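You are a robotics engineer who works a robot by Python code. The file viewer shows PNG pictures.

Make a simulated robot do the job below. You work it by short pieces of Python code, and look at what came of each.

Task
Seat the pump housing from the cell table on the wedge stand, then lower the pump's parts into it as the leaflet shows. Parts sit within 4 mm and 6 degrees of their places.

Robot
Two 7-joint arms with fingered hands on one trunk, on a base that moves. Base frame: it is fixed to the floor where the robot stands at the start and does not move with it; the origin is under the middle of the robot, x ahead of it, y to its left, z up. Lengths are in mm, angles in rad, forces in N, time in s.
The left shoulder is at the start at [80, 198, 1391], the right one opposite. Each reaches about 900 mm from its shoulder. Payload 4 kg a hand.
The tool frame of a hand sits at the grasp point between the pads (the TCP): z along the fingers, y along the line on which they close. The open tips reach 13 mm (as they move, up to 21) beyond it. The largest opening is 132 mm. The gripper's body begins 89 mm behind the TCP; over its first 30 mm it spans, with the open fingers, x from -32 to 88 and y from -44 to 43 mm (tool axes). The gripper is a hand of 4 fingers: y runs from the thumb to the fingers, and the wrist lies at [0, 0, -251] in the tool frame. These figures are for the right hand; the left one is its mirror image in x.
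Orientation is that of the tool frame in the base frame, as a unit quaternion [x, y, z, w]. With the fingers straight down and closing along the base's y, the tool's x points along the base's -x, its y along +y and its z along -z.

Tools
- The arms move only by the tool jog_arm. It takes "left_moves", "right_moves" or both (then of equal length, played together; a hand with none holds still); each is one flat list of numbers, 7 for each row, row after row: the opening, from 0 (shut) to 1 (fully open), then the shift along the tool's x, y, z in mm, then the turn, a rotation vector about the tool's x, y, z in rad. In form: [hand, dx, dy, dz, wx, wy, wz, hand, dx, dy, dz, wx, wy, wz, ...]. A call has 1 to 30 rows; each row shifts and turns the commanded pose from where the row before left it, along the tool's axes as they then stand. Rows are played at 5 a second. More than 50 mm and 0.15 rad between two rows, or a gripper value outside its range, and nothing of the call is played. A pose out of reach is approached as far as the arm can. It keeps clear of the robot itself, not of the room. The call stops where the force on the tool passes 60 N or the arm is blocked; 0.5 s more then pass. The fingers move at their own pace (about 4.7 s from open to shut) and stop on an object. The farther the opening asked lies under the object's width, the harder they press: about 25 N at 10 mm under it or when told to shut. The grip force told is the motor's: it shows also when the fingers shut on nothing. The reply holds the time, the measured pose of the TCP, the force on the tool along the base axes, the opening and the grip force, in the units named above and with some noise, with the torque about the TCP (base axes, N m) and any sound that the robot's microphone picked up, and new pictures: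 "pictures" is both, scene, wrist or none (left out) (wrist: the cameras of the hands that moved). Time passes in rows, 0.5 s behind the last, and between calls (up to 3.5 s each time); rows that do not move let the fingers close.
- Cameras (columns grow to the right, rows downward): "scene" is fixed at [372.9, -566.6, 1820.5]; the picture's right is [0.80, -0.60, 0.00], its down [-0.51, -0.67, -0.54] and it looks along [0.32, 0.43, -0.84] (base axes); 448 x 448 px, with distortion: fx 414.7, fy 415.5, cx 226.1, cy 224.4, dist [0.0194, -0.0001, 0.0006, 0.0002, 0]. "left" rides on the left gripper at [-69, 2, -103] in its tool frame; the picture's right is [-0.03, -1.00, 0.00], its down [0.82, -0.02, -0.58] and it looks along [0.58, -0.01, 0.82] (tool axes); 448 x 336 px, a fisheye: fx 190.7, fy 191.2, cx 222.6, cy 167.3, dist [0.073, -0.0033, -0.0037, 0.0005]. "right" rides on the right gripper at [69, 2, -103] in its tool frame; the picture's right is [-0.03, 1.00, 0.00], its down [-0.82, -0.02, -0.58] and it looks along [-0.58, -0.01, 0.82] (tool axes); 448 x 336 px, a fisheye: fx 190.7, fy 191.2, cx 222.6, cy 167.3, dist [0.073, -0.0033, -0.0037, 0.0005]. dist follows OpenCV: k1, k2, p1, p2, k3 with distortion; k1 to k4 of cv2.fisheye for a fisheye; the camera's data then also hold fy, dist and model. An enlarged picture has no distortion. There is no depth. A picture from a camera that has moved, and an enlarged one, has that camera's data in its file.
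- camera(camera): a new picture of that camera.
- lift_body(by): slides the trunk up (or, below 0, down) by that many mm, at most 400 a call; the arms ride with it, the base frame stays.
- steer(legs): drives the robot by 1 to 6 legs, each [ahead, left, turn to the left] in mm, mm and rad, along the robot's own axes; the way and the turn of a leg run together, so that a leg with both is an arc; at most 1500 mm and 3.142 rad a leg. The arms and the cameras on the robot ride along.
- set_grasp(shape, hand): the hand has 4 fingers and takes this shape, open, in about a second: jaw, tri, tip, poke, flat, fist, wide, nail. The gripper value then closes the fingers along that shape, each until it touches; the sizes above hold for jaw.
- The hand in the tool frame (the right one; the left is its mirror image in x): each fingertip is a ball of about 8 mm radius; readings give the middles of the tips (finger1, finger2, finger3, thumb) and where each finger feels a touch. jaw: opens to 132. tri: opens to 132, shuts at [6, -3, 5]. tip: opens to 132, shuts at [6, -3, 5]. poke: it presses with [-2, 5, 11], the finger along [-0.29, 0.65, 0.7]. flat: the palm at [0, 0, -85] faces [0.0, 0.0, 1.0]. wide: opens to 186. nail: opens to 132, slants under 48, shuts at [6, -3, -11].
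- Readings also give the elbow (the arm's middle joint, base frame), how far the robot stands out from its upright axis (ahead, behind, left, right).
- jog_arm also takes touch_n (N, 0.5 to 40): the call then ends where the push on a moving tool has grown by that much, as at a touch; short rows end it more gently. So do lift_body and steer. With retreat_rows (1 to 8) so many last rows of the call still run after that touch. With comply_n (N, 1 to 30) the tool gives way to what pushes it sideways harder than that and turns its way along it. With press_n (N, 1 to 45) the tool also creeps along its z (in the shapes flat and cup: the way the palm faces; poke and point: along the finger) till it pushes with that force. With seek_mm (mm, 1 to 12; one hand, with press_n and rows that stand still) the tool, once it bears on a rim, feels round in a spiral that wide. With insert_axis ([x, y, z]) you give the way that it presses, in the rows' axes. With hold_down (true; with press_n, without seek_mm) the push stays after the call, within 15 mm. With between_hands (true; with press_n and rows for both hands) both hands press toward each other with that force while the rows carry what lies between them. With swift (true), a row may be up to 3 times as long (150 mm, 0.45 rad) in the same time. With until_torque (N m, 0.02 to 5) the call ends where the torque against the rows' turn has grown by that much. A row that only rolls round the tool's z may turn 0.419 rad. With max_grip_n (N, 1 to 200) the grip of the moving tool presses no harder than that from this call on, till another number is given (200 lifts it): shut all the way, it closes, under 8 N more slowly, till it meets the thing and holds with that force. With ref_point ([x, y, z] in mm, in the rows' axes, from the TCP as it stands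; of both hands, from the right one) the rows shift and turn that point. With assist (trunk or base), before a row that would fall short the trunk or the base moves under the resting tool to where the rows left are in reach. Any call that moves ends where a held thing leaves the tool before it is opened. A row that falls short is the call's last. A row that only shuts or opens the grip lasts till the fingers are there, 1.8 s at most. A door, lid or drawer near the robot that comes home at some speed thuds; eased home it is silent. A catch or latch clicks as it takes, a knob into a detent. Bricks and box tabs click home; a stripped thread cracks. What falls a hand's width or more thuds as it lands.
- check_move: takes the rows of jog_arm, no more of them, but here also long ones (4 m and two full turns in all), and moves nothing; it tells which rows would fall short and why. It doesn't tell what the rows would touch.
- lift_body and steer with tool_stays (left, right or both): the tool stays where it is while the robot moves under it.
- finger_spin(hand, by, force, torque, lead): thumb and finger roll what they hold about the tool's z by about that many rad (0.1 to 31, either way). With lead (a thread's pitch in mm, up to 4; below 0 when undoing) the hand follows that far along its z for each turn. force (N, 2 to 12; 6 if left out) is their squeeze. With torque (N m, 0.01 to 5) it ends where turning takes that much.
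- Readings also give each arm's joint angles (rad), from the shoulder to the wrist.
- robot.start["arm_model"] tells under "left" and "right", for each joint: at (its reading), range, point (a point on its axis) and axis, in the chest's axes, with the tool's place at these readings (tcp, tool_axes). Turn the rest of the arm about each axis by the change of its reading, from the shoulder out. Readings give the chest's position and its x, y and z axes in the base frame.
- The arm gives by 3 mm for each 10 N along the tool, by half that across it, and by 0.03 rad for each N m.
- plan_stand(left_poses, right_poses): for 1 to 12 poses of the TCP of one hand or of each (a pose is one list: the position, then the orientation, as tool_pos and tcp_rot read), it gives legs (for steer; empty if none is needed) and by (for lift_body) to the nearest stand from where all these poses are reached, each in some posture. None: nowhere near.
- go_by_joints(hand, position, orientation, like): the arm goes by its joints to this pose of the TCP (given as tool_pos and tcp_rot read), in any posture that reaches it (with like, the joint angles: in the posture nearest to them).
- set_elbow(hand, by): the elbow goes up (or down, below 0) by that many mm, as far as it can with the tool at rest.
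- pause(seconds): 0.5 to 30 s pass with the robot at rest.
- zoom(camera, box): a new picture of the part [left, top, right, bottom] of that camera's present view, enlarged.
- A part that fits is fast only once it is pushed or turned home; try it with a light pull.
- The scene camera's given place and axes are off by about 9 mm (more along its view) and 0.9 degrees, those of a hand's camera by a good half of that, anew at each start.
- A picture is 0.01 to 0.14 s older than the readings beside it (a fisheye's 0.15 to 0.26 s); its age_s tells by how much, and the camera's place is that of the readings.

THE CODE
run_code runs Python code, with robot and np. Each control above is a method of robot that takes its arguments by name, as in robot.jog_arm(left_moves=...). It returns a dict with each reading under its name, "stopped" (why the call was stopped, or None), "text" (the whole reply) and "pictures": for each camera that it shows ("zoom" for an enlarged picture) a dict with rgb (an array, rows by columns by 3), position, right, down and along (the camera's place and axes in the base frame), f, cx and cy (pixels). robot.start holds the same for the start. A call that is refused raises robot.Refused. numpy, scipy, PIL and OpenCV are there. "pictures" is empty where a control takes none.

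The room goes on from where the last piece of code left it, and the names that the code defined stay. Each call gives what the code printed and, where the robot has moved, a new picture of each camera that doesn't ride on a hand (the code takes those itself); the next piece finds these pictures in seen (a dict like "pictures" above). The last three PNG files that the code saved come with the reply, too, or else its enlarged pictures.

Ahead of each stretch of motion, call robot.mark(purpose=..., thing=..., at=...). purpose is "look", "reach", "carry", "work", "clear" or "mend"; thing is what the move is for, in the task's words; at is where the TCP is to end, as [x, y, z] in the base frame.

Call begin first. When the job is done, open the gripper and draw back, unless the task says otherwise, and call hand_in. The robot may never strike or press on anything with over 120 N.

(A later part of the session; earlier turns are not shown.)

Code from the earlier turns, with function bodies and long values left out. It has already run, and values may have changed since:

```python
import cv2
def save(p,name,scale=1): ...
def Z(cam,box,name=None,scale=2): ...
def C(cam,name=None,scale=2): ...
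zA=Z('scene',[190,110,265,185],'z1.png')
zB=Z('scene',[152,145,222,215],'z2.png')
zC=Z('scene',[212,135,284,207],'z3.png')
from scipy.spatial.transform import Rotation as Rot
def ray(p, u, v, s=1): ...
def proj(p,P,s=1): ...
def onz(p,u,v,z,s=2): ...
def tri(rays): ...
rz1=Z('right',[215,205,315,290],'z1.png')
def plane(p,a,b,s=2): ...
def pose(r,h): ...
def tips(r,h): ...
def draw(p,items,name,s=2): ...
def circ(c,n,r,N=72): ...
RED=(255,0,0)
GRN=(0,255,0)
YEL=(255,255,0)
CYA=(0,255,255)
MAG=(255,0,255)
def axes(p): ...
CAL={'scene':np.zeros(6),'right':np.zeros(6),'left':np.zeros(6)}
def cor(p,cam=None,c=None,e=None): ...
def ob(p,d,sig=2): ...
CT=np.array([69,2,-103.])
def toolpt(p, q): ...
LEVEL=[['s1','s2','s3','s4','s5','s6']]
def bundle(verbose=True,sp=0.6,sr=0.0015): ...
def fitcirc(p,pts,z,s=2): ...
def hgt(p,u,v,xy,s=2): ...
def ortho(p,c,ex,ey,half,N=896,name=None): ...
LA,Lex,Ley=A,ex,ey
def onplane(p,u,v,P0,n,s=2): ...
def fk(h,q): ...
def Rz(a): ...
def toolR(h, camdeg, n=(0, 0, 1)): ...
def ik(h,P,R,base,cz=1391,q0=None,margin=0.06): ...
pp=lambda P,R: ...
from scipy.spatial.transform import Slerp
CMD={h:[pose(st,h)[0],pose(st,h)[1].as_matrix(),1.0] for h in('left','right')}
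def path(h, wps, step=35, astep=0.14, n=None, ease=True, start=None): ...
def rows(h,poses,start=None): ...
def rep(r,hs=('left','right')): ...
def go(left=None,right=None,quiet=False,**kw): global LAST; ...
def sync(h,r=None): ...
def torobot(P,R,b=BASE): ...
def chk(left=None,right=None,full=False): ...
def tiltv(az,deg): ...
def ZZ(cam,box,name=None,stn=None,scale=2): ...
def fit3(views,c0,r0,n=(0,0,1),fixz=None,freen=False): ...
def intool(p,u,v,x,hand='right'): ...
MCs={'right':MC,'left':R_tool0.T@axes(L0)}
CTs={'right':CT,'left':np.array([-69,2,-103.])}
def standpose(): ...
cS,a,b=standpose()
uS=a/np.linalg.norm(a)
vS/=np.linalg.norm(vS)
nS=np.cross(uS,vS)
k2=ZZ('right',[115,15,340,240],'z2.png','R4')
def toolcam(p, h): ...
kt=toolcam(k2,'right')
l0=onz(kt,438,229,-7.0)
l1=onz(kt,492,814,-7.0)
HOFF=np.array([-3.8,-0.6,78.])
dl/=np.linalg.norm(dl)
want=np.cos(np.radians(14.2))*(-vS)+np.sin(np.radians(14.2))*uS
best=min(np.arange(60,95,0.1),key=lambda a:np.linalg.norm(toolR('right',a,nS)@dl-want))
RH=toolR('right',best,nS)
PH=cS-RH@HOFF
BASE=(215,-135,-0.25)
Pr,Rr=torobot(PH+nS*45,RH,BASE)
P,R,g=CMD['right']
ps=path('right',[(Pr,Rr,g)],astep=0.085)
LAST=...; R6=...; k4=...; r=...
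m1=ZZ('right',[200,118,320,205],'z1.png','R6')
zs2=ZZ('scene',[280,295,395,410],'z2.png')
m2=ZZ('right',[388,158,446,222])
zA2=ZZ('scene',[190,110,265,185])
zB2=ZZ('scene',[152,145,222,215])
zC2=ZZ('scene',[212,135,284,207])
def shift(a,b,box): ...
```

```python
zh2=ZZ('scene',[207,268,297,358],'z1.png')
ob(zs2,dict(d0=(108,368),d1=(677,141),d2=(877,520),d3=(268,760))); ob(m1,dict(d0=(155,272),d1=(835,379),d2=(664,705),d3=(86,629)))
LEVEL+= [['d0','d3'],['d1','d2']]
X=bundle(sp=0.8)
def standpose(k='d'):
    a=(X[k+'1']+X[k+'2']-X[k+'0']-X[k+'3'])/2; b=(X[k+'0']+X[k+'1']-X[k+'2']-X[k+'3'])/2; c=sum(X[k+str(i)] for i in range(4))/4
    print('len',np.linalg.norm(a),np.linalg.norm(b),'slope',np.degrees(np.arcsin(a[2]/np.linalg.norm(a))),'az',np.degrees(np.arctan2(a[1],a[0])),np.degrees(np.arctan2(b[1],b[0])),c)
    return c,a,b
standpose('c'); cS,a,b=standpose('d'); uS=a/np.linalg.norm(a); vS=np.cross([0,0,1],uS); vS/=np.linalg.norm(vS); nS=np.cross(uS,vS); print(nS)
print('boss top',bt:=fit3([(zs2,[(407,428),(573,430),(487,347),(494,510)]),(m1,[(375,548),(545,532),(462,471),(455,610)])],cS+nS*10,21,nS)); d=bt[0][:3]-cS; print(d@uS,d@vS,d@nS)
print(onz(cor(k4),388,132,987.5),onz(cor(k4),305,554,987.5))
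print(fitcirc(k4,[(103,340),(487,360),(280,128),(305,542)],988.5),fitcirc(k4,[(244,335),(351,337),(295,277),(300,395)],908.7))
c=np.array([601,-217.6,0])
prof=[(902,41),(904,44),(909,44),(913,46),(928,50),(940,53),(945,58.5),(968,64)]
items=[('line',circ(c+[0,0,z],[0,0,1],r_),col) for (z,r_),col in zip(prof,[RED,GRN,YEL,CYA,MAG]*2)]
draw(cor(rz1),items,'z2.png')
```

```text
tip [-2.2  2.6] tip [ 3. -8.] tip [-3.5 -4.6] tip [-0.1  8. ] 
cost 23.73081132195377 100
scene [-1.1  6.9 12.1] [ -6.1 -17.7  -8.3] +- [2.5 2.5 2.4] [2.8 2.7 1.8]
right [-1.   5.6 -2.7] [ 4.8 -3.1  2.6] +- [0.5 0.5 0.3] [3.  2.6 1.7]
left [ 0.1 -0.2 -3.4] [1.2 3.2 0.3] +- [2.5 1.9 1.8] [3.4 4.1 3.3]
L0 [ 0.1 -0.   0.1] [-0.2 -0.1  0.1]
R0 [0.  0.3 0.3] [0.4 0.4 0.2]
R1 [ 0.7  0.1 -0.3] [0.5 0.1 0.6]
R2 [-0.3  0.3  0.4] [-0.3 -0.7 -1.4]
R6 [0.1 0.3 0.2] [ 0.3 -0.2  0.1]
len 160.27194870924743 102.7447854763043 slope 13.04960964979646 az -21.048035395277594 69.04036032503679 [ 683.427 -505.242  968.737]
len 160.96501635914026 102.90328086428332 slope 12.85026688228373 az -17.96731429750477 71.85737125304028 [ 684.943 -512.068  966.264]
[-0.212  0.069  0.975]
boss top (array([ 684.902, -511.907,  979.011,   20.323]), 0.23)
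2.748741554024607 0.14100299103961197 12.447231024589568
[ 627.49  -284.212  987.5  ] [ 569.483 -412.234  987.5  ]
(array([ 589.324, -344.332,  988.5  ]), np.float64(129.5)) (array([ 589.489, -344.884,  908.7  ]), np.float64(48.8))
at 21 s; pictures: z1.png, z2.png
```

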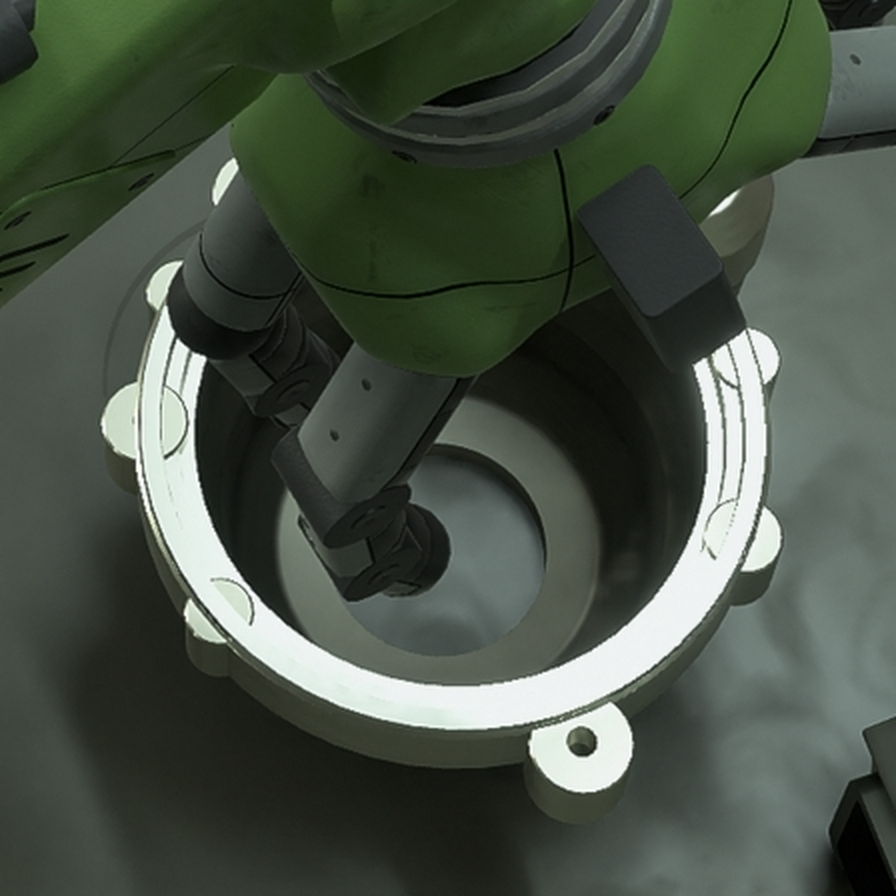

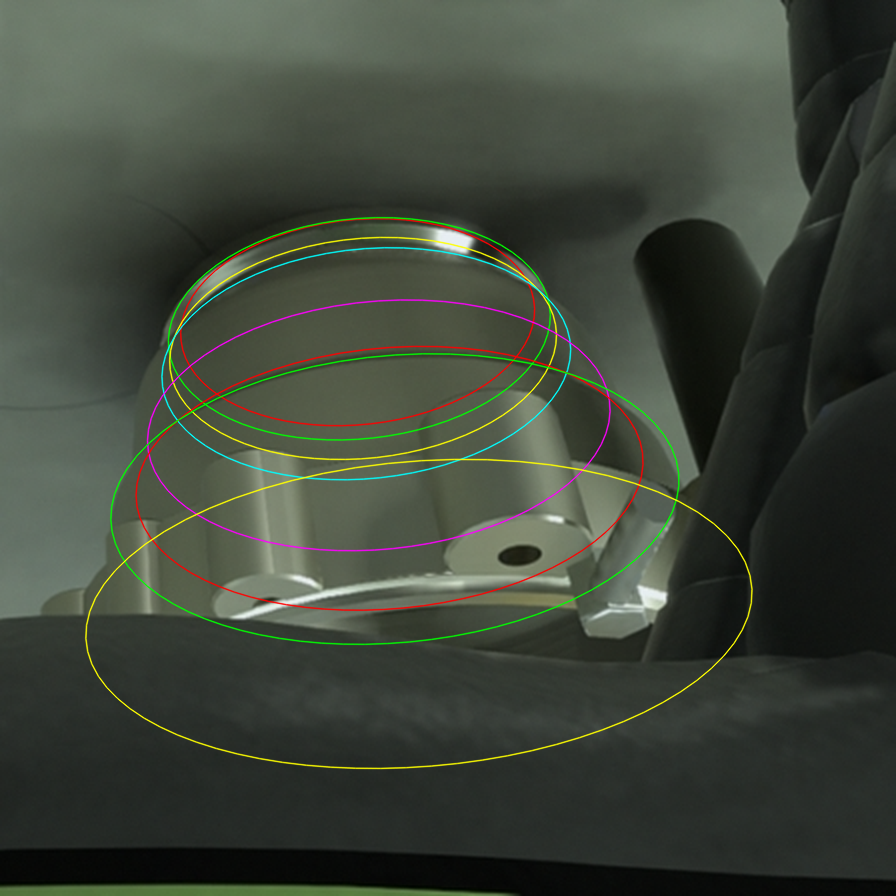

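```python
ob(zh2,dict(lug1b=(582,741))); ob(k4,dict(lug1b=(305,554)))
LEVEL[:]=[['s1','s2','s3','s4','s5','s6'],['lug0','lug1','lug1b'],['c0','c3','d0','d3'],['c1','c2','d1','d2']]
X=bundle(sp=0.9)
cS,a,b=standpose('d'); uS=a/np.linalg.norm(a); vS=np.cross([0,0,1],uS); vS/=np.linalg.norm(vS); nS=np.cross(uS,vS); print(nS)
zl=X['lug1b'][2]; l0=onz(cor(k4),388,132,zl); l1=onz(cor(k4),305,554,zl); yaw=np.degrees(np.arctan2(*(l1-l0)[1::-1])); print(l0,l1,yaw)
hc=fitcirc(k4,[(103,340),(487,360),(280,128),(305,542)],zl+1); print(hc)
sync('right'); sync('left')
cd=177.5+(yaw-3.86)+0.3; Rg=toolR('right',cd); Pg=hc[0]+3.9*Rg[:,0]; Pg[2]=975.5; print(cd,Pg)
ps=path('right',[(Pg+[0,0,58],Rg,0.86),(Pg,Rg,0.86)],step=8,astep=0.05)
ps=[(p,R,0.86) for p,R,_ in ps]
print(len(ps),chk(right=ps))
robot.mark(purpose='mend',thing='pump housing',at=list(map(float,Pg)))
r=go(right=ps)
k5=ZZ('right',[115,15,340,240],'z1.png','R7'); print(k5['position'])
f5=ZZ('scene',[200,262,310,372],'z2.png')
```

```text
tip [-1.9  2.4] tip [ 3.  -8.6] tip [-3.7 -4.4] tip [-0.3  7.8] 
cost 24.283885379526804 102
scene [-0.3  8.1 12.7] [ -4.6 -18.8  -8.7] +- [2.3 2.2 2.4] [2.5 2.5 1.8]
right [-1.3  5.5 -2.7] [ 4.2 -1.1  3. ] +- [0.4 0.4 0.3] [2.8 2.1 1.7]
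left [-0.1  0.1 -3.7] [ 1.4  3.  -0.6] +- [2.5 1.9 1.9] [3.4 4.1 3.2]
L0 [0.1 0.  0.1] [-0.1 -0.1  0.1]
R0 [0.1 0.3 0.3] [0.2 0.4 0.2]
R1 [ 0.8  0.2 -0.5] [0.6 0.2 0.8]
R2 [-0.2  0.6  0.3] [-0.1 -0.6 -1.3]
R6 [-0.2  0.1  0.6] [-0.1 -0.2 -0.3]
len 160.3439295353671 102.57819091930395 slope 12.978353687486614 az -17.952451174159485 71.89511515537909 [ 684.372 -511.647  968.039]
[-0.214  0.069  0.974]
[ 627.332 -284.594  987.489] [ 569.267 -412.878  987.489] -114.35276906584889
(array([ 589.155, -344.848,  988.489]), np.float64(129.7))
59.58723093415111 [ 591.129 -341.485  975.5  ]
19 every row is in reach
t 26.4 stopped: None
right pos [ 591.4 -343.7  976.6] d_cmd [ 0.3 -2.2  1.1] drot [-4.  2.  1.] F [-0.3, 0.1, -0.3] T [0.01, 0.0, 0.01] w 159.4 gf 0.0
   tips [[17.9, 88.2, -2.8], [-17.8, 88.1, -2.8], [-17.7, -88.4, -2.7], [17.8, -87.7, -3.4]] q [0.028, -0.136, 0.99, 1.108, 2.096, 2.574, 2.464]
   right joints allow a turn about the tool's z of : [0.698, -5.76]
   chest [123.0, -67.1, 1394.7]
[ 629.4 -285.8 1079.8]
at 26 s; pictures: scene, z1.png, z2.png
```

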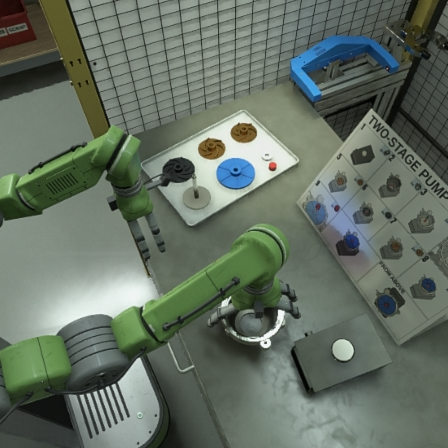

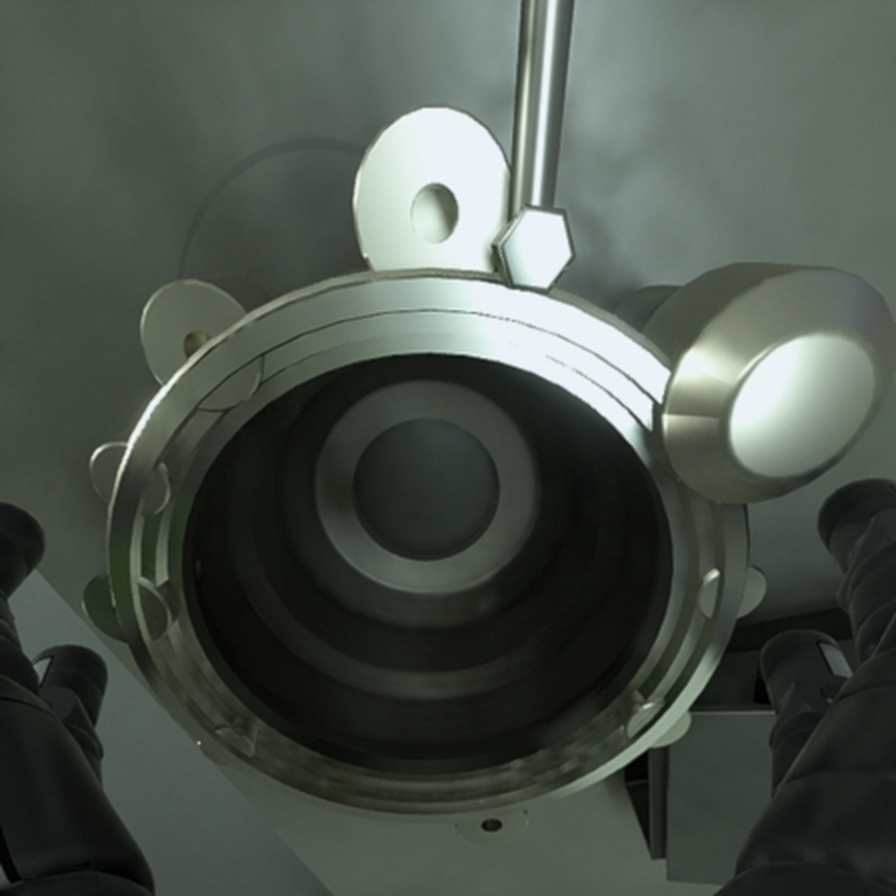

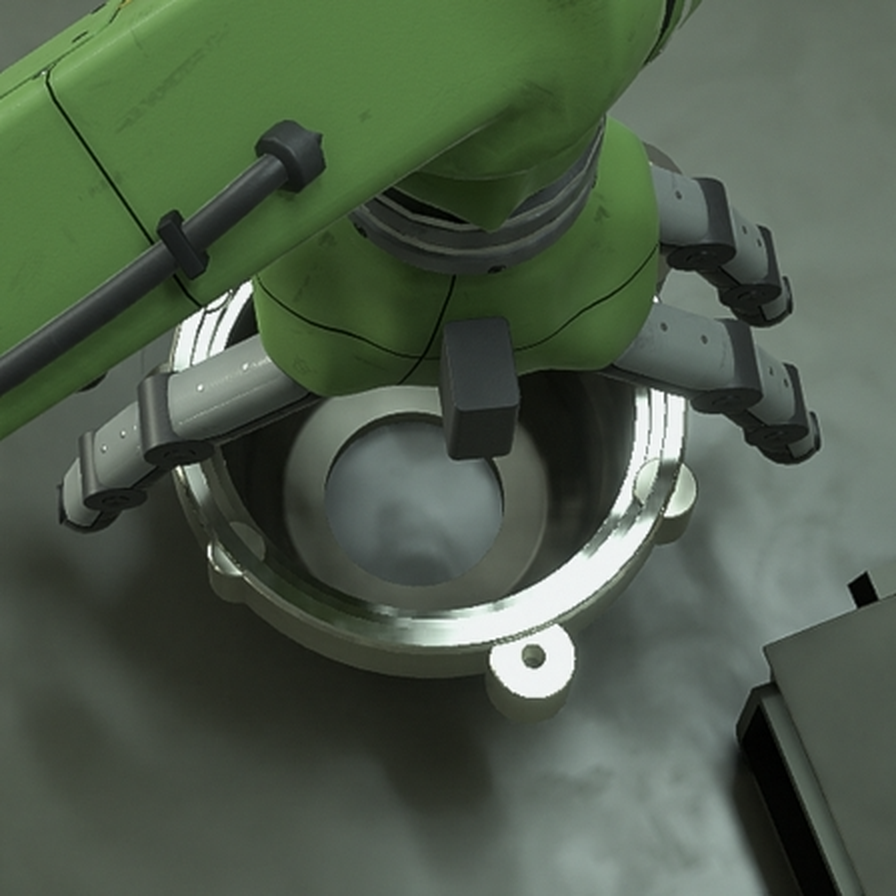

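```python
P,R,_=CMD['right']
r=go(right=[(P,R,g) for g in (0.78,0.72,0.66,0.6,0.52,0.52)],max_grip_n=200)
k6=ZZ('right',[115,15,340,240],'z1.png','R8'); print(k6['position'])
def gray(p): return cv2.cvtColor(np.asarray(p['rgb']).astype(np.uint8),cv2.COLOR_RGB2GRAY).astype(np.float32)
def toolpose(p,h):
    Rt=axes(p)@MCs[h].T; return p['position']-Rt@CTs[h],Rt
print(toolpose(k6,'right')[0], toolpose(k5,'right')[0])
```

```text
t 28.9 stopped: None
right pos [ 590.4 -342.3  978.1] d_cmd [-0.7 -0.8  2.6] drot [-1.  2.  3.] F [-4.0, 2.0, 1.9] T [-0.02, -0.05, 0.07] w 125.9 gf 25.0
   tips [[17.9, 66.6, 6.9], [-17.6, 67.6, 6.5], [-17.5, -67.3, 5.8], [18.9, -67.7, 8.1]] q [0.028, -0.136, 0.991, 1.108, 2.094, 2.574, 2.463]
   left_mean force : [-0.04, 0.01, 0.09]
   right_mean force : [-0.9, 0.72, 0.7]
   right_touch : [[16.9, 61.1, 2.5], [-17.7, 62.6, -0.4], [-15.9, -63.3, -1.5], [18.1, -63.2, -7.2]]
   right joints allow a turn about the tool's z of : [0.698, -5.76]
   chest [121.7, -66.8, 1396.5]
[ 626.8 -284.5 1081.3]
[ 590.07  -343.38   978.548] [ 592.602 -344.642  977.05 ]
at 29 s; pictures: scene, z1.png
```

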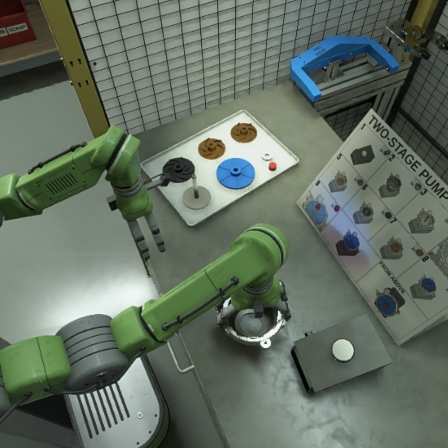

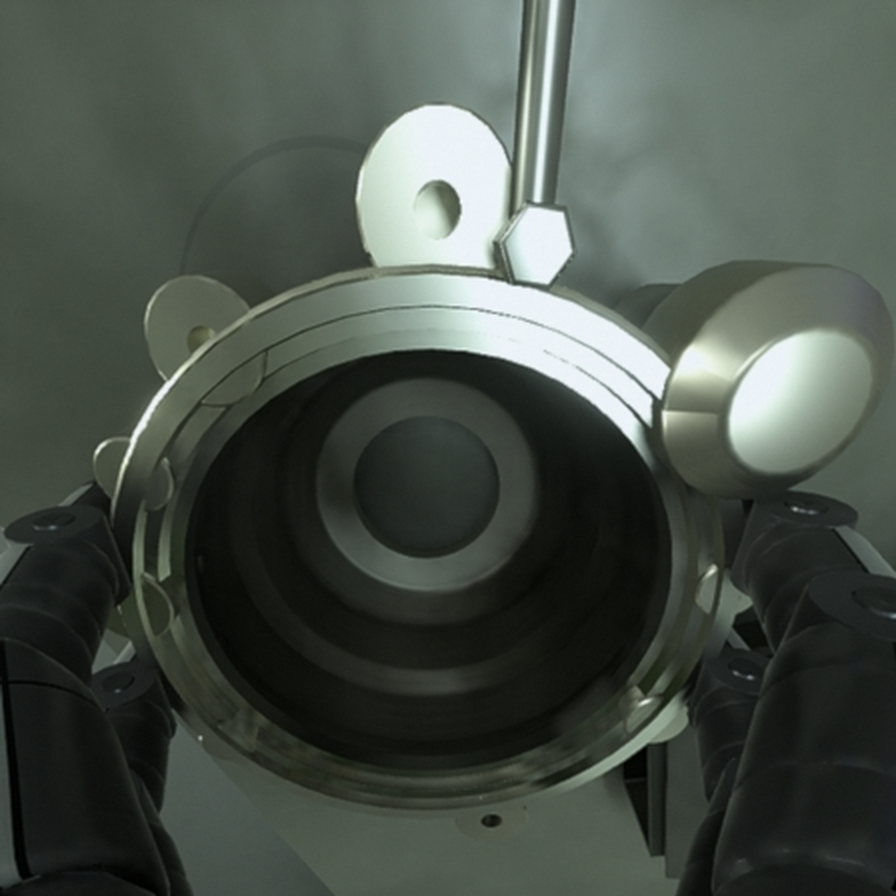

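```python
kt=toolcam(k6,'right')
l0=onz(kt,437,210,-10.0); l1=onz(kt,491,821,-10.0); print(l0,l1,np.linalg.norm(l1-l0))
hh=fitcirc(kt,[(355,485),(499,485),(428,416),(428,558)],69); print(hh)
dl=(l1-l0); dl/=np.linalg.norm(dl)
want=np.cos(np.radians(14.2))*(-vS)+np.sin(np.radians(14.2))*uS
best=min(np.arange(60,95,0.1),key=lambda a:np.linalg.norm(toolR('right',a,nS)@dl-want)); print(best)
RH=toolR('right',best,nS); HOFF=np.array([hh[0][0],hh[0][1]-2.5,76.]); DC=np.array([-0.4,-1.5,2.5])
PH=cS-RH@HOFF-DC; print(PH)
P,R,g=CMD['right']
sl=Slerp([0,1],Rot.from_matrix([R,RH]))
ps=path('right',[(P+[4,-7,48],sl(0.08).as_matrix(),g),(P+[26,-50,86],sl(0.4).as_matrix(),g),(PH+nS*27,RH,g)],step=19)
for p_,R_,_ in ps:
    B=p_+DC+R_@HOFF; ring=circ(B,R_[:,2],45)-cS; u,v,w=ring@uS,ring@vS,ring@nS
    over=(abs(u)<83)&(abs(v)<54); ob_=np.hypot(u,v)<27
    print(((B-cS)@np.array([uS,vS,nS]).T).round(0), w[over].min().round(0) if over.any() else None, (w[ob_].min()-12.4).round(0) if ob_.any() else None)
c_=chk(right=ps); print(len(ps),c_)
if c_.startswith('every'):
    robot.mark(purpose='carry',thing='pump housing',at=list(map(float,PH)))
    r=go(right=ps)
    k7=ZZ('right',[115,15,340,240],'z1.png','R9'); print(toolpose(k7,'right')[0])
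    k8=ZZ('right',[185,78,265,158],'z2.png','R9')
```

```text
[ 69.813   2.755 -10.   ] [-69.485  16.095 -10.   ] 139.93527699754063
(array([-1.889,  0.03 , 69.   ]), np.float64(48.3))
80.8000000000003
[ 671.222 -503.399 1040.081]
[-152.  130.  -22.] None None
[-146.  128.   -5.] None None
[-139.  125.   10.] None None
[-129.  120.   22.] None None
[-115.  110.   33.] None None
[-99.  98.  40.] None None
[-86.  86.  41.] 37.0 None
[-74.  75.  39.] 36.0 None
[-61.  62.  38.] 34.0 None
[-48.  50.  36.] 33.0 21.0
[-35.  36.  34.] 31.0 19.0
[-21.  22.  31.] 30.0 18.0
[-7.  8. 28.] 28.0 None
[-0. -0. 27.] 27.0 None
14 every row is in reach
t 32.2 stopped: None
right pos [ 663.6 -506.2 1064.8] d_cmd [-1.9 -4.7 -1.6] drot [ 3.  6. -0.] F [-0.8, -0.5, -16.3] T [-0.06, 0.22, -0.04] w 125.9 gf 25.0
   tips [[17.9, 66.6, 6.9], [-17.6, 67.6, 6.5], [-17.5, -67.3, 5.8], [18.9, -67.7, 8.1]] q [0.318, 0.194, 0.937, 0.948, 2.292, 2.36, 1.983]
   right_touch : [[17.0, 61.2, 0.6], [-18.2, 61.8, -1.2], [-16.4, -62.7, -0.6], [17.7, -62.8, -6.7]]
   right joints allow a turn about the tool's z of : [1.047, -5.236]
   chest [125.3, -71.0, 1400.6]
[ 663.813 -505.171 1064.737]
at 32 s; pictures: scene, z1.png, z2.png
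```

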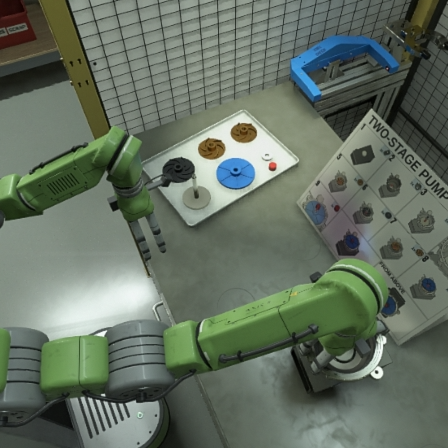

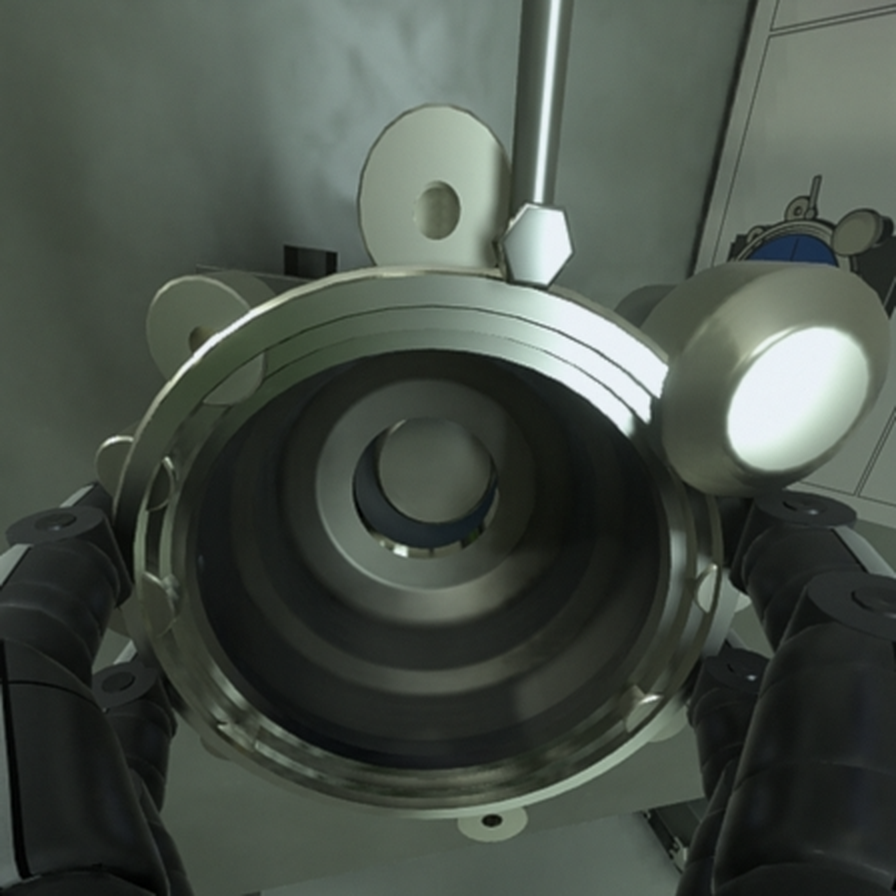

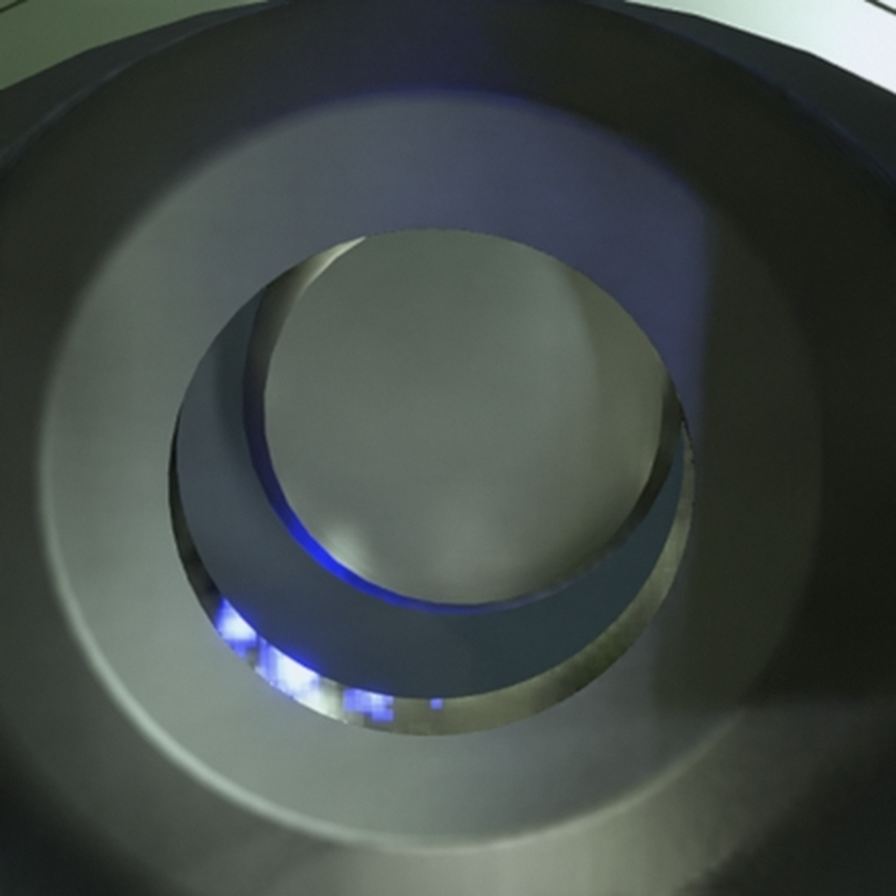

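```python
kt=toolcam(k8,'right')
Pt,Rt=toolpose(k8,'right'); hgtp=(Pt-cS)@nS
hole=fitcirc(kt,[(168,485),(694,478),(430,228),(428,736),(265,287),(650,340)],69.3); boss=fitcirc(kt,[(265,400),(663,400),(470,603),(330,550),(305,283),(620,530)],hgtp-12.4)
print(hgtp,hole,boss, Rt.T@(cS-Pt))
e=boss[0]-hole[0]; e[2]=0; print(e)
P,R,g=CMD['right']
if np.linalg.norm(e)<6.5:
    P1=P+R@e
    ps=[(P+R@e*0.6-nS*2,R,g),(P1-nS*5,R,g)]+[(P1-nS*d,R,g) for d in (8,11,14,17,19.5,21.5,23,24.5,26,27.5,29)]
    r=go(right=ps,touch_n=11); 
    k9=ZZ('right',[185,78,265,158],'z2.png','R10'); Pt,Rt=toolpose(k9,'right'); print((Pt-cS)@np.array([uS,vS,nS]).T)
    k10=ZZ('right',[115,15,340,240],'z1.png','R10')
    f6=ZZ('scene',[280,295,395,410],'z3.png')
```

```text
99.06839349733886 (array([-2.488, -0.292, 69.3  ]), np.float64(49.1)) (array([-0.324,  3.19 , 86.668]), np.float64(40.1)) [-0.159 -0.    99.071]
[2.164 3.481 0.   ]
t 35.5 stopped: stopped in row 13 (right hand): the force on the tool changed by as much as was asked; the commanded pose now lies on the row's line, as far along as the tool got
right pos [ 675.1 -504.7 1043.5] d_cmd [-0.3 -2.8  4.7] drot [ 1. -7. -4.] F [-2.6, 1.4, -11.6] T [-0.01, 0.17, -0.02] w 125.7 gf 25.0
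   tips [[17.8, 65.1, 7.2], [-18.0, 65.7, 6.1], [-18.3, -69.7, 6.9], [18.4, -70.3, 6.4]] q [0.309, 0.208, 0.901, 0.906, 2.379, 2.229, 2.079]
   right_touch : [[16.6, 60.1, 2.7], [-18.1, 60.7, 0.6], [-17.2, -64.6, -2.4], [17.8, -63.1, -7.6]]
   right joints allow a turn about the tool's z of : [1.047, -5.236]
   stopped in row 13 (right hand) : the force on the tool changed by as much as was asked; the commanded pose now lies on the row's line, as far along as the tool got
   chest [122.4, -70.1, 1400.5]
[ 5.764  3.774 77.998]
at 36 s; pictures: scene, z2.png, z1.png, z3.png
```

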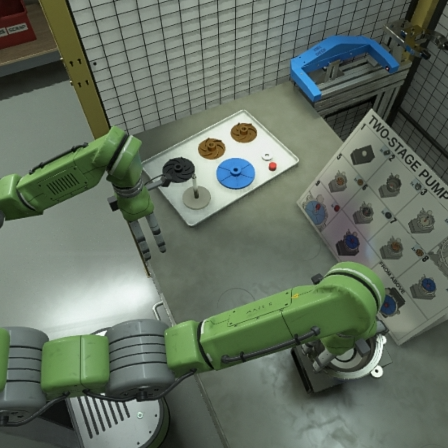

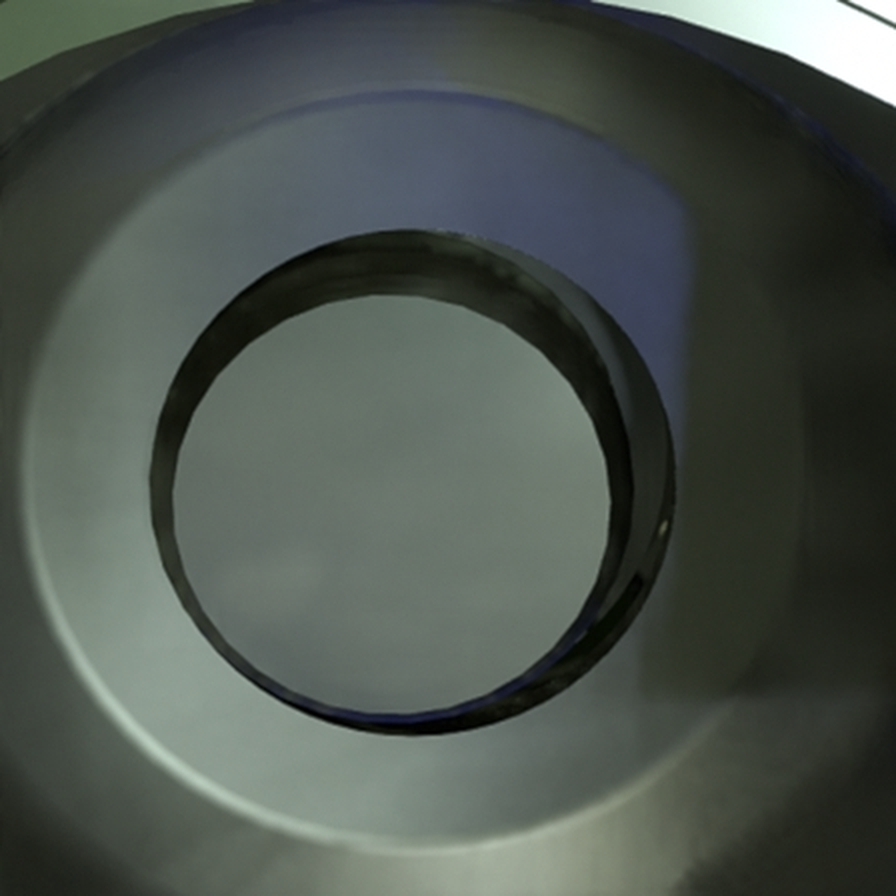

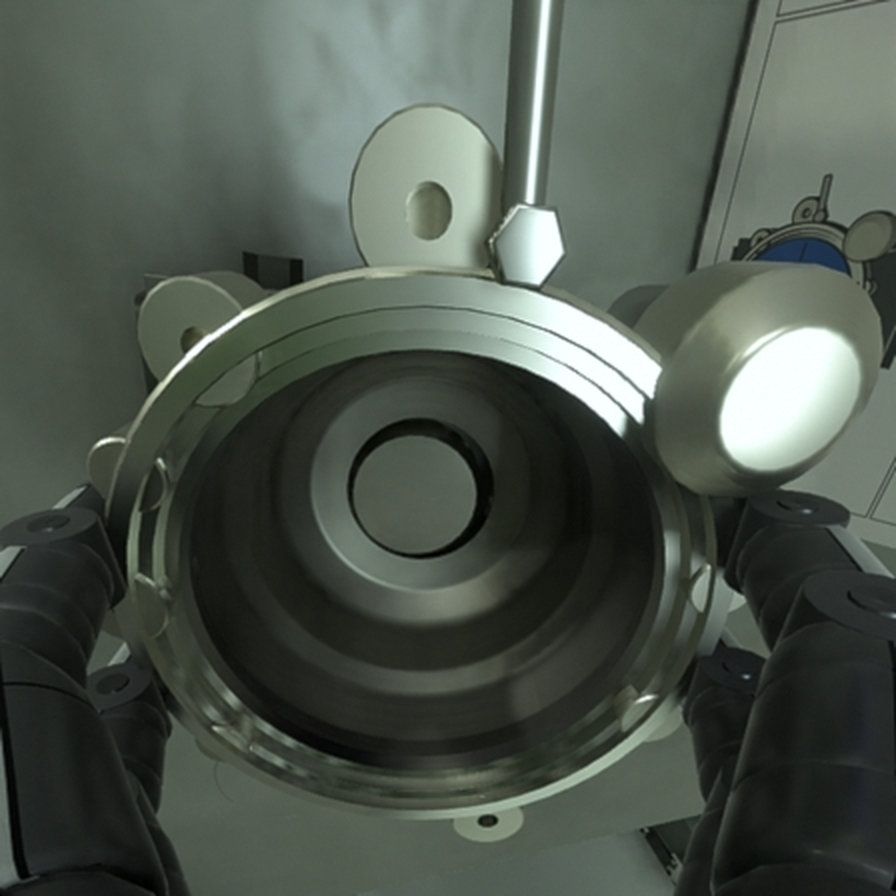

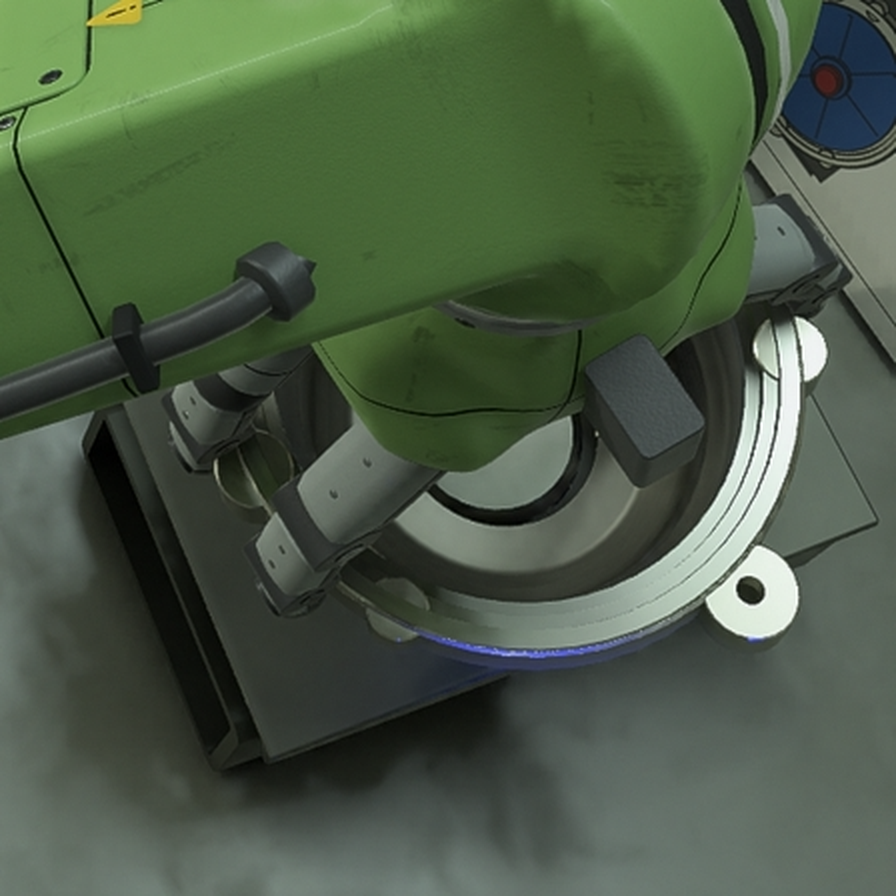

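```python
kt=toolcam(k9,'right')
hole=fitcirc(kt,[(149,485),(676,478),(415,229),(410,737)],69.3); boss=fitcirc(kt,[(173,500),(611,503),(390,294),(385,713)],65.4)
e=boss[0]-hole[0]; e[2]=0; print(hole,boss,e)
P,R,g=CMD['right']; CMD['right'][0]=P=P+nS*((pose(LAST,'right')[0]-P)@nS)
r=go(right=[(P+R@e*0.6,R,g),(P+R@e*1.1-nS*0.5,R,g),(P+R@e*1.1-nS*2,R,g),(P+R@e*1.1-nS*3.5,R,g)])
k9=ZZ('right',[185,78,265,158],'z2.png','R11'); Pt,Rt=toolpose(k9,'right'); print((Pt-cS)@np.array([uS,vS,nS]).T)
```

```text
(array([-2.517, -2.039, 69.3  ]), np.float64(49.2)) (array([-2.339, -3.904, 65.4  ]), np.float64(40.2)) [ 0.178 -1.865  0.   ]
t 36.8 stopped: None
right pos [ 673.6 -503.7 1042.7] d_cmd [ 0.4 -2.3  3.4] drot [-0. -5. -5.] F [-0.4, -0.2, -4.2] T [-0.1, 0.14, -0.04] w 125.7 gf 25.4
   tips [[17.8, 65.1, 7.2], [-17.9, 67.4, 6.8], [-18.3, -69.7, 6.9], [19.0, -68.6, 6.4]] q [0.311, 0.201, 0.899, 0.913, 2.381, 2.227, 2.077]
   right_touch : [[17.9, 60.7, 2.7], [-18.2, 62.4, -1.4], [-16.3, -64.2, -3.0], [17.4, -63.6, -7.4]]
   right joints allow a turn about the tool's z of : [1.047, -5.236]
   chest [122.8, -69.1, 1399.8]
[ 5.25   3.656 77.62 ]
at 37 s; pictures: scene, z2.png
```

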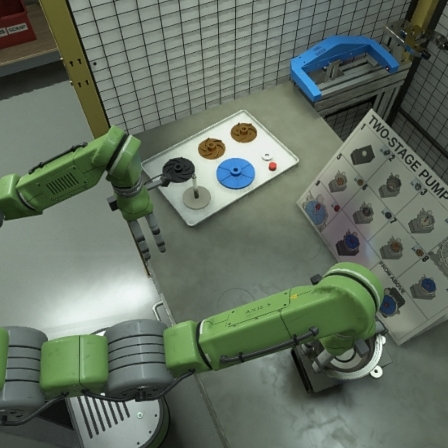

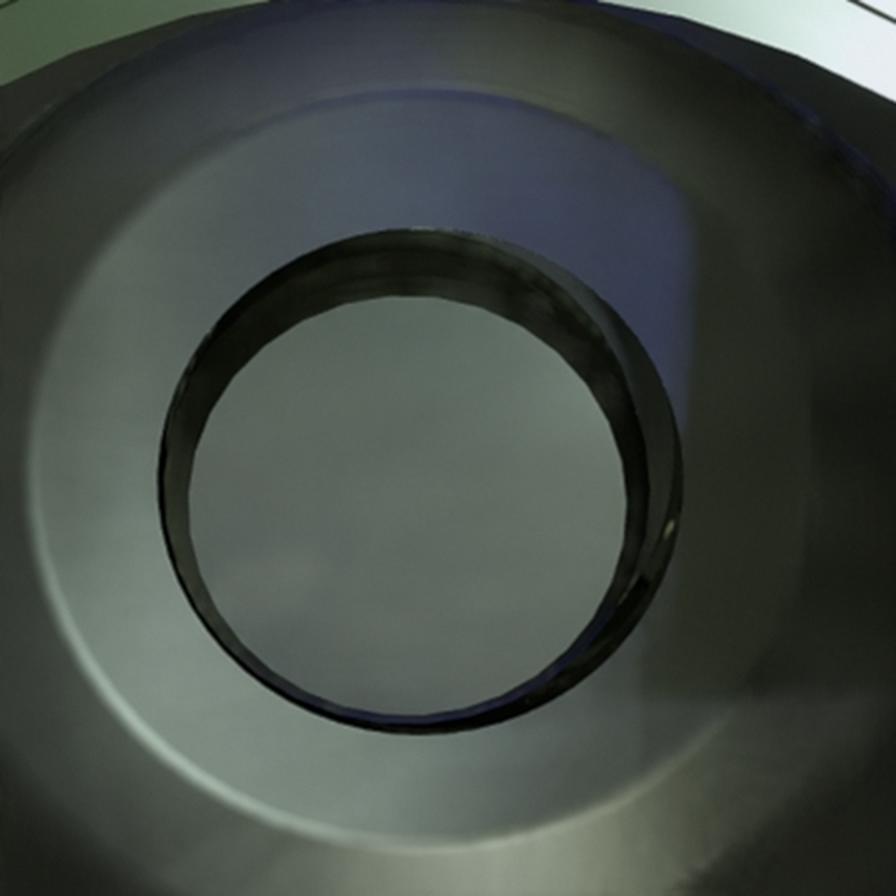

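```python
P,R,g=CMD['right']
Rp=toolR('right',235,tiltv(235,20)); Pp=np.array([540,-676,1087.])
now=(122.5,-68.3,-0.138)
Pr,Rr=torobot(Pp,Rp,BASE); Pw=Rz(now[2])@Pr+[now[0],now[1],0]; Rw=Rz(now[2])@Rr; print(Pw)
op=[(P,R,g_) for g_ in (0.72,0.8,0.86,0.86)]
ps=op+path('right',[(P+nS*55,R,0.86),(Pw,Rw,0.86)],step=22,astep=0.145,start=(P,R,0.86))
c_=chk(right=ps); print(len(ps),c_)
if c_.startswith('every'):
    robot.mark(purpose='clear',thing='pump housing',at=list(map(float,Pw)))
    r=go(right=ps)
    print(r['robot x, y, heading'])
    zs3=ZZ('scene',[280,290,400,410],'z1.png')
    R12=C('right','z2.png'); R12['cam']='right'; R12['st']='R12'
```

```text
[ 505.929 -569.586 1087.   ]
27 every row is in reach
t 46.2 stopped: None
right pos [ 506.4 -571.  1088.1] d_cmd [ 0.5 -1.4  1.1] drot [ 4.  3. -1.] F [-0.2, 0.5, -1.0] T [0.0, -0.01, -0.01] w 160.0 gf 0.0
   tips [[17.8, 88.3, -4.9], [-17.6, 88.0, -3.6], [-18.1, -87.8, -3.7], [19.0, -88.6, -4.2]] q [0.771, 0.012, 1.525, 0.347, 2.363, 2.681, -1.41]
   right joints allow a turn about the tool's z of : [4.538, -1.571]
   chest [122.4, -67.6, 1402.4]
[122.5, -68.3, -0.139]
at 46 s; pictures: scene, z1.png, z2.png
```

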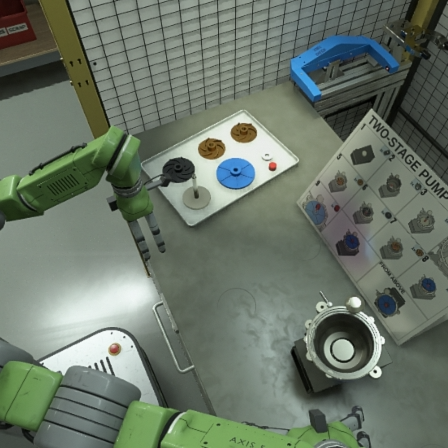

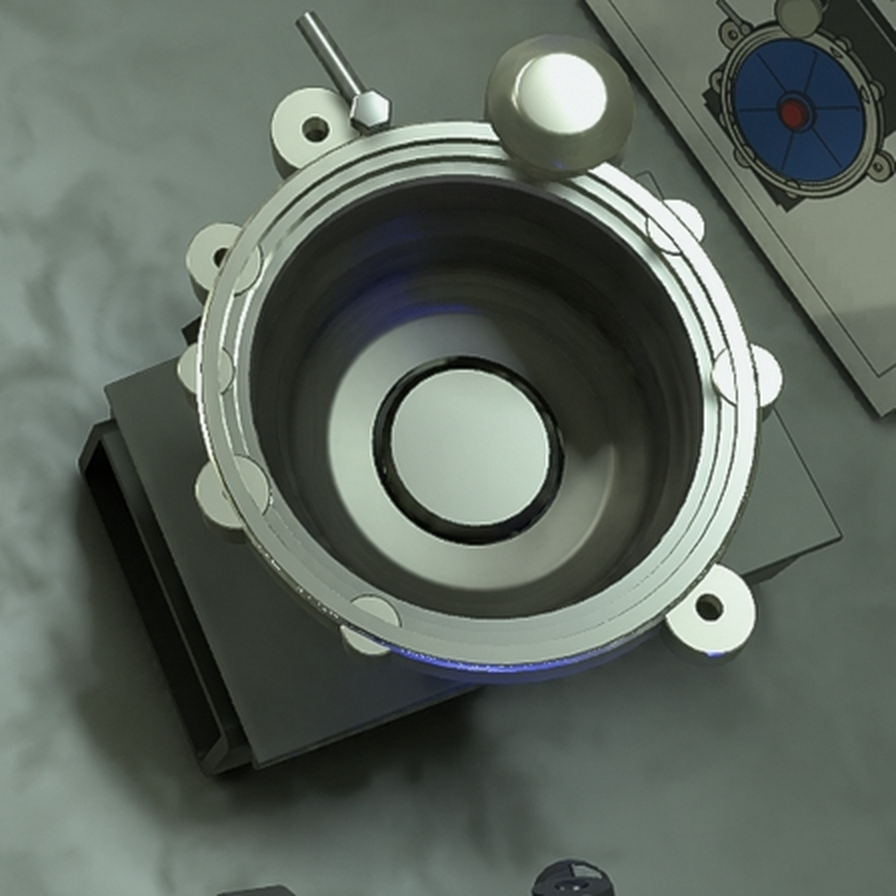

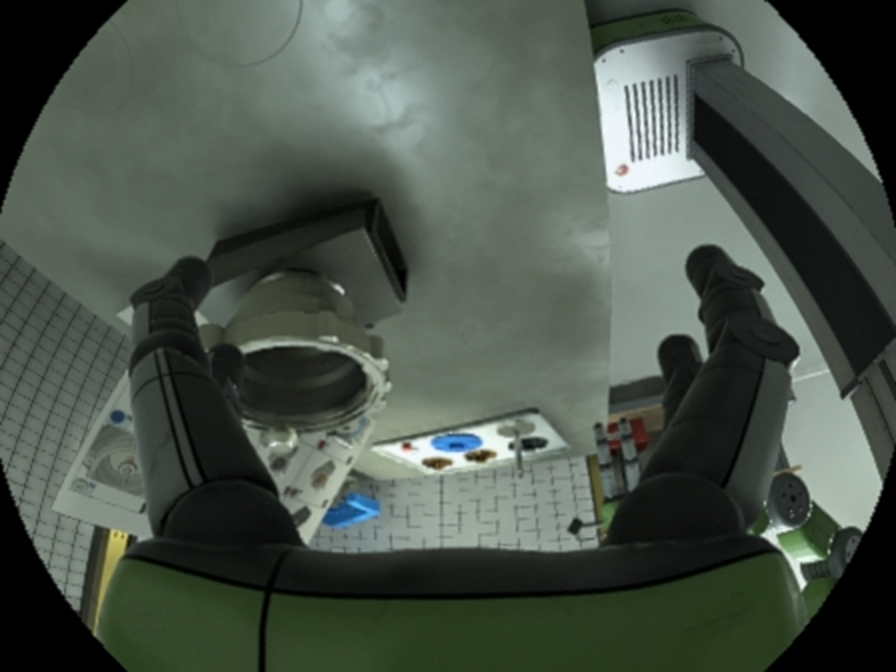

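```python
SB=np.array([uS,vS,nS])
def S(P): return (np.array(P)-cS)@SB.T
a0=S(onplane(cor(zs3),314,129,cS+nS*87.3,nS)); a1=S(onplane(cor(zs3),709,607,cS+nS*87.3,nS)); d=a1-a0
print(a0,a1,'angle',np.degrees(np.arctan2(d[0],-d[1])),np.linalg.norm(d))
n1=ZZ('right',[95,90,215,235],'z1.png','R12')
robot.mark(purpose='reach',thing='pump shaft',at=[685,13,990])
r=robot.steer(legs=[[103.6,-47.6,-0.111]]); LAST=r; print(r['text'])
sync('left'); sync('right')
r=robot.set_grasp(shape='tri',hand='left'); LAST=r; rep(r)
R13=C('right','z2.png'); R13['cam']='right'; R13['st']='R13'
L1=C('left','z3.png'); L1['cam']='left'; L1['st']='L1'
```

```text
[-24.208  71.697  87.3  ] [ 12.414 -62.026  87.3  ] angle 15.31559242502914 138.64702573252856
t: 51.4
left_tool_pos: [581.8, -116.7, 986.7]
left_tcp_rot: [0.11, 0.994, 0.0, -0.001]
left_contact_force: [-0.2, -0.3, -0.3]
left_wrist_torque: [-0.03, 0.0, 0.0]
left_gripper_width: 131.8
left_grip_force: 0.1
left_shape: jaw
left_fingertips: [[-18.2, 73.8, 5.3], [18.3, 74.8, 5.1], [18.6, -74.2, 5.2], [-18.2, -73.9, 4.7]]
left_joint angles: [-0.351, -0.567, 1.107, 1.492, 1.946, 2.754, -2.416]
left_elbow: [334.8, 41.2, 1137.9]
right_tool_pos: [534.6, -655.7, 1088.3]
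right_tcp_rot: [-0.464, 0.868, 0.085, 0.153]
right_contact_force: [-0.2, -0.5, -0.1]
right_wrist_torque: [0.01, 0.0, 0.0]
right_gripper_width: 160.0
right_grip_force: 0.0
right_shape: wide
right_fingertips: [[17.8, 88.3, -4.9], [-17.6, 88.0, -3.6], [-18.1, -87.8, -3.7], [19.0, -88.6, -4.2]]
right_joint angles: [0.773, 0.01, 1.525, 0.349, 2.363, 2.681, -1.41]
right_elbow: [320.5, -471.8, 1266.3]
trunk travel left (down, up): [-813.0, 27.0]
robot x, y, heading: [195.0, -118.1, -0.225]
stands out: [550.0, 275.0, 298.0, 582.0]
chest position: [195.7, -120.5, 1403.3]
chest axes: [[0.9751, -0.2216, -0.0015], [0.2216, 0.9751, 0.001], [0.0013, -0.0014, 1.0]]
stops so far: 1
stopped in leg 1: the robot was blocked (the scanner: something stands in the base's way); the commanded pose is now the measured one
t 52.3 stopped: None
left pos [ 581.9 -116.8  986.7] d_cmd [ 0.1 -0.1  0. ] drot [0. 0. 0.] F [0.3, 1.2, 0.1] T [0.01, 0.03, 0.02] w 131.8 gf 0.1
   tips [[-18.2, 73.8, 5.3], [18.3, 74.8, 5.1], [18.6, -74.2, 5.2], [-18.2, -73.9, 4.7]] q [-0.351, -0.567, 1.107, 1.492, 1.946, 2.754, -2.416]
right pos [ 534.7 -655.8 1088.2] d_cmd [ 0.1 -0.1 -0.1] drot [ 0. -0.  0.] F [-0.1, 0.5, -0.6] T [-0.01, 0.0, 0.01] w 160.0 gf 0.1
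   tips [[17.8, 88.3, -4.9], [-17.6, 88.0, -3.6], [-18.1, -87.8, -3.7], [19.0, -88.6, -4.2]] q [0.773, 0.01, 1.525, 0.349, 2.363, 2.681, -1.41]
   stops so far : 1
   chest [195.8, -120.5, 1403.3]
at 52 s; pictures: scene, z1.png, z2.png, z3.png
```

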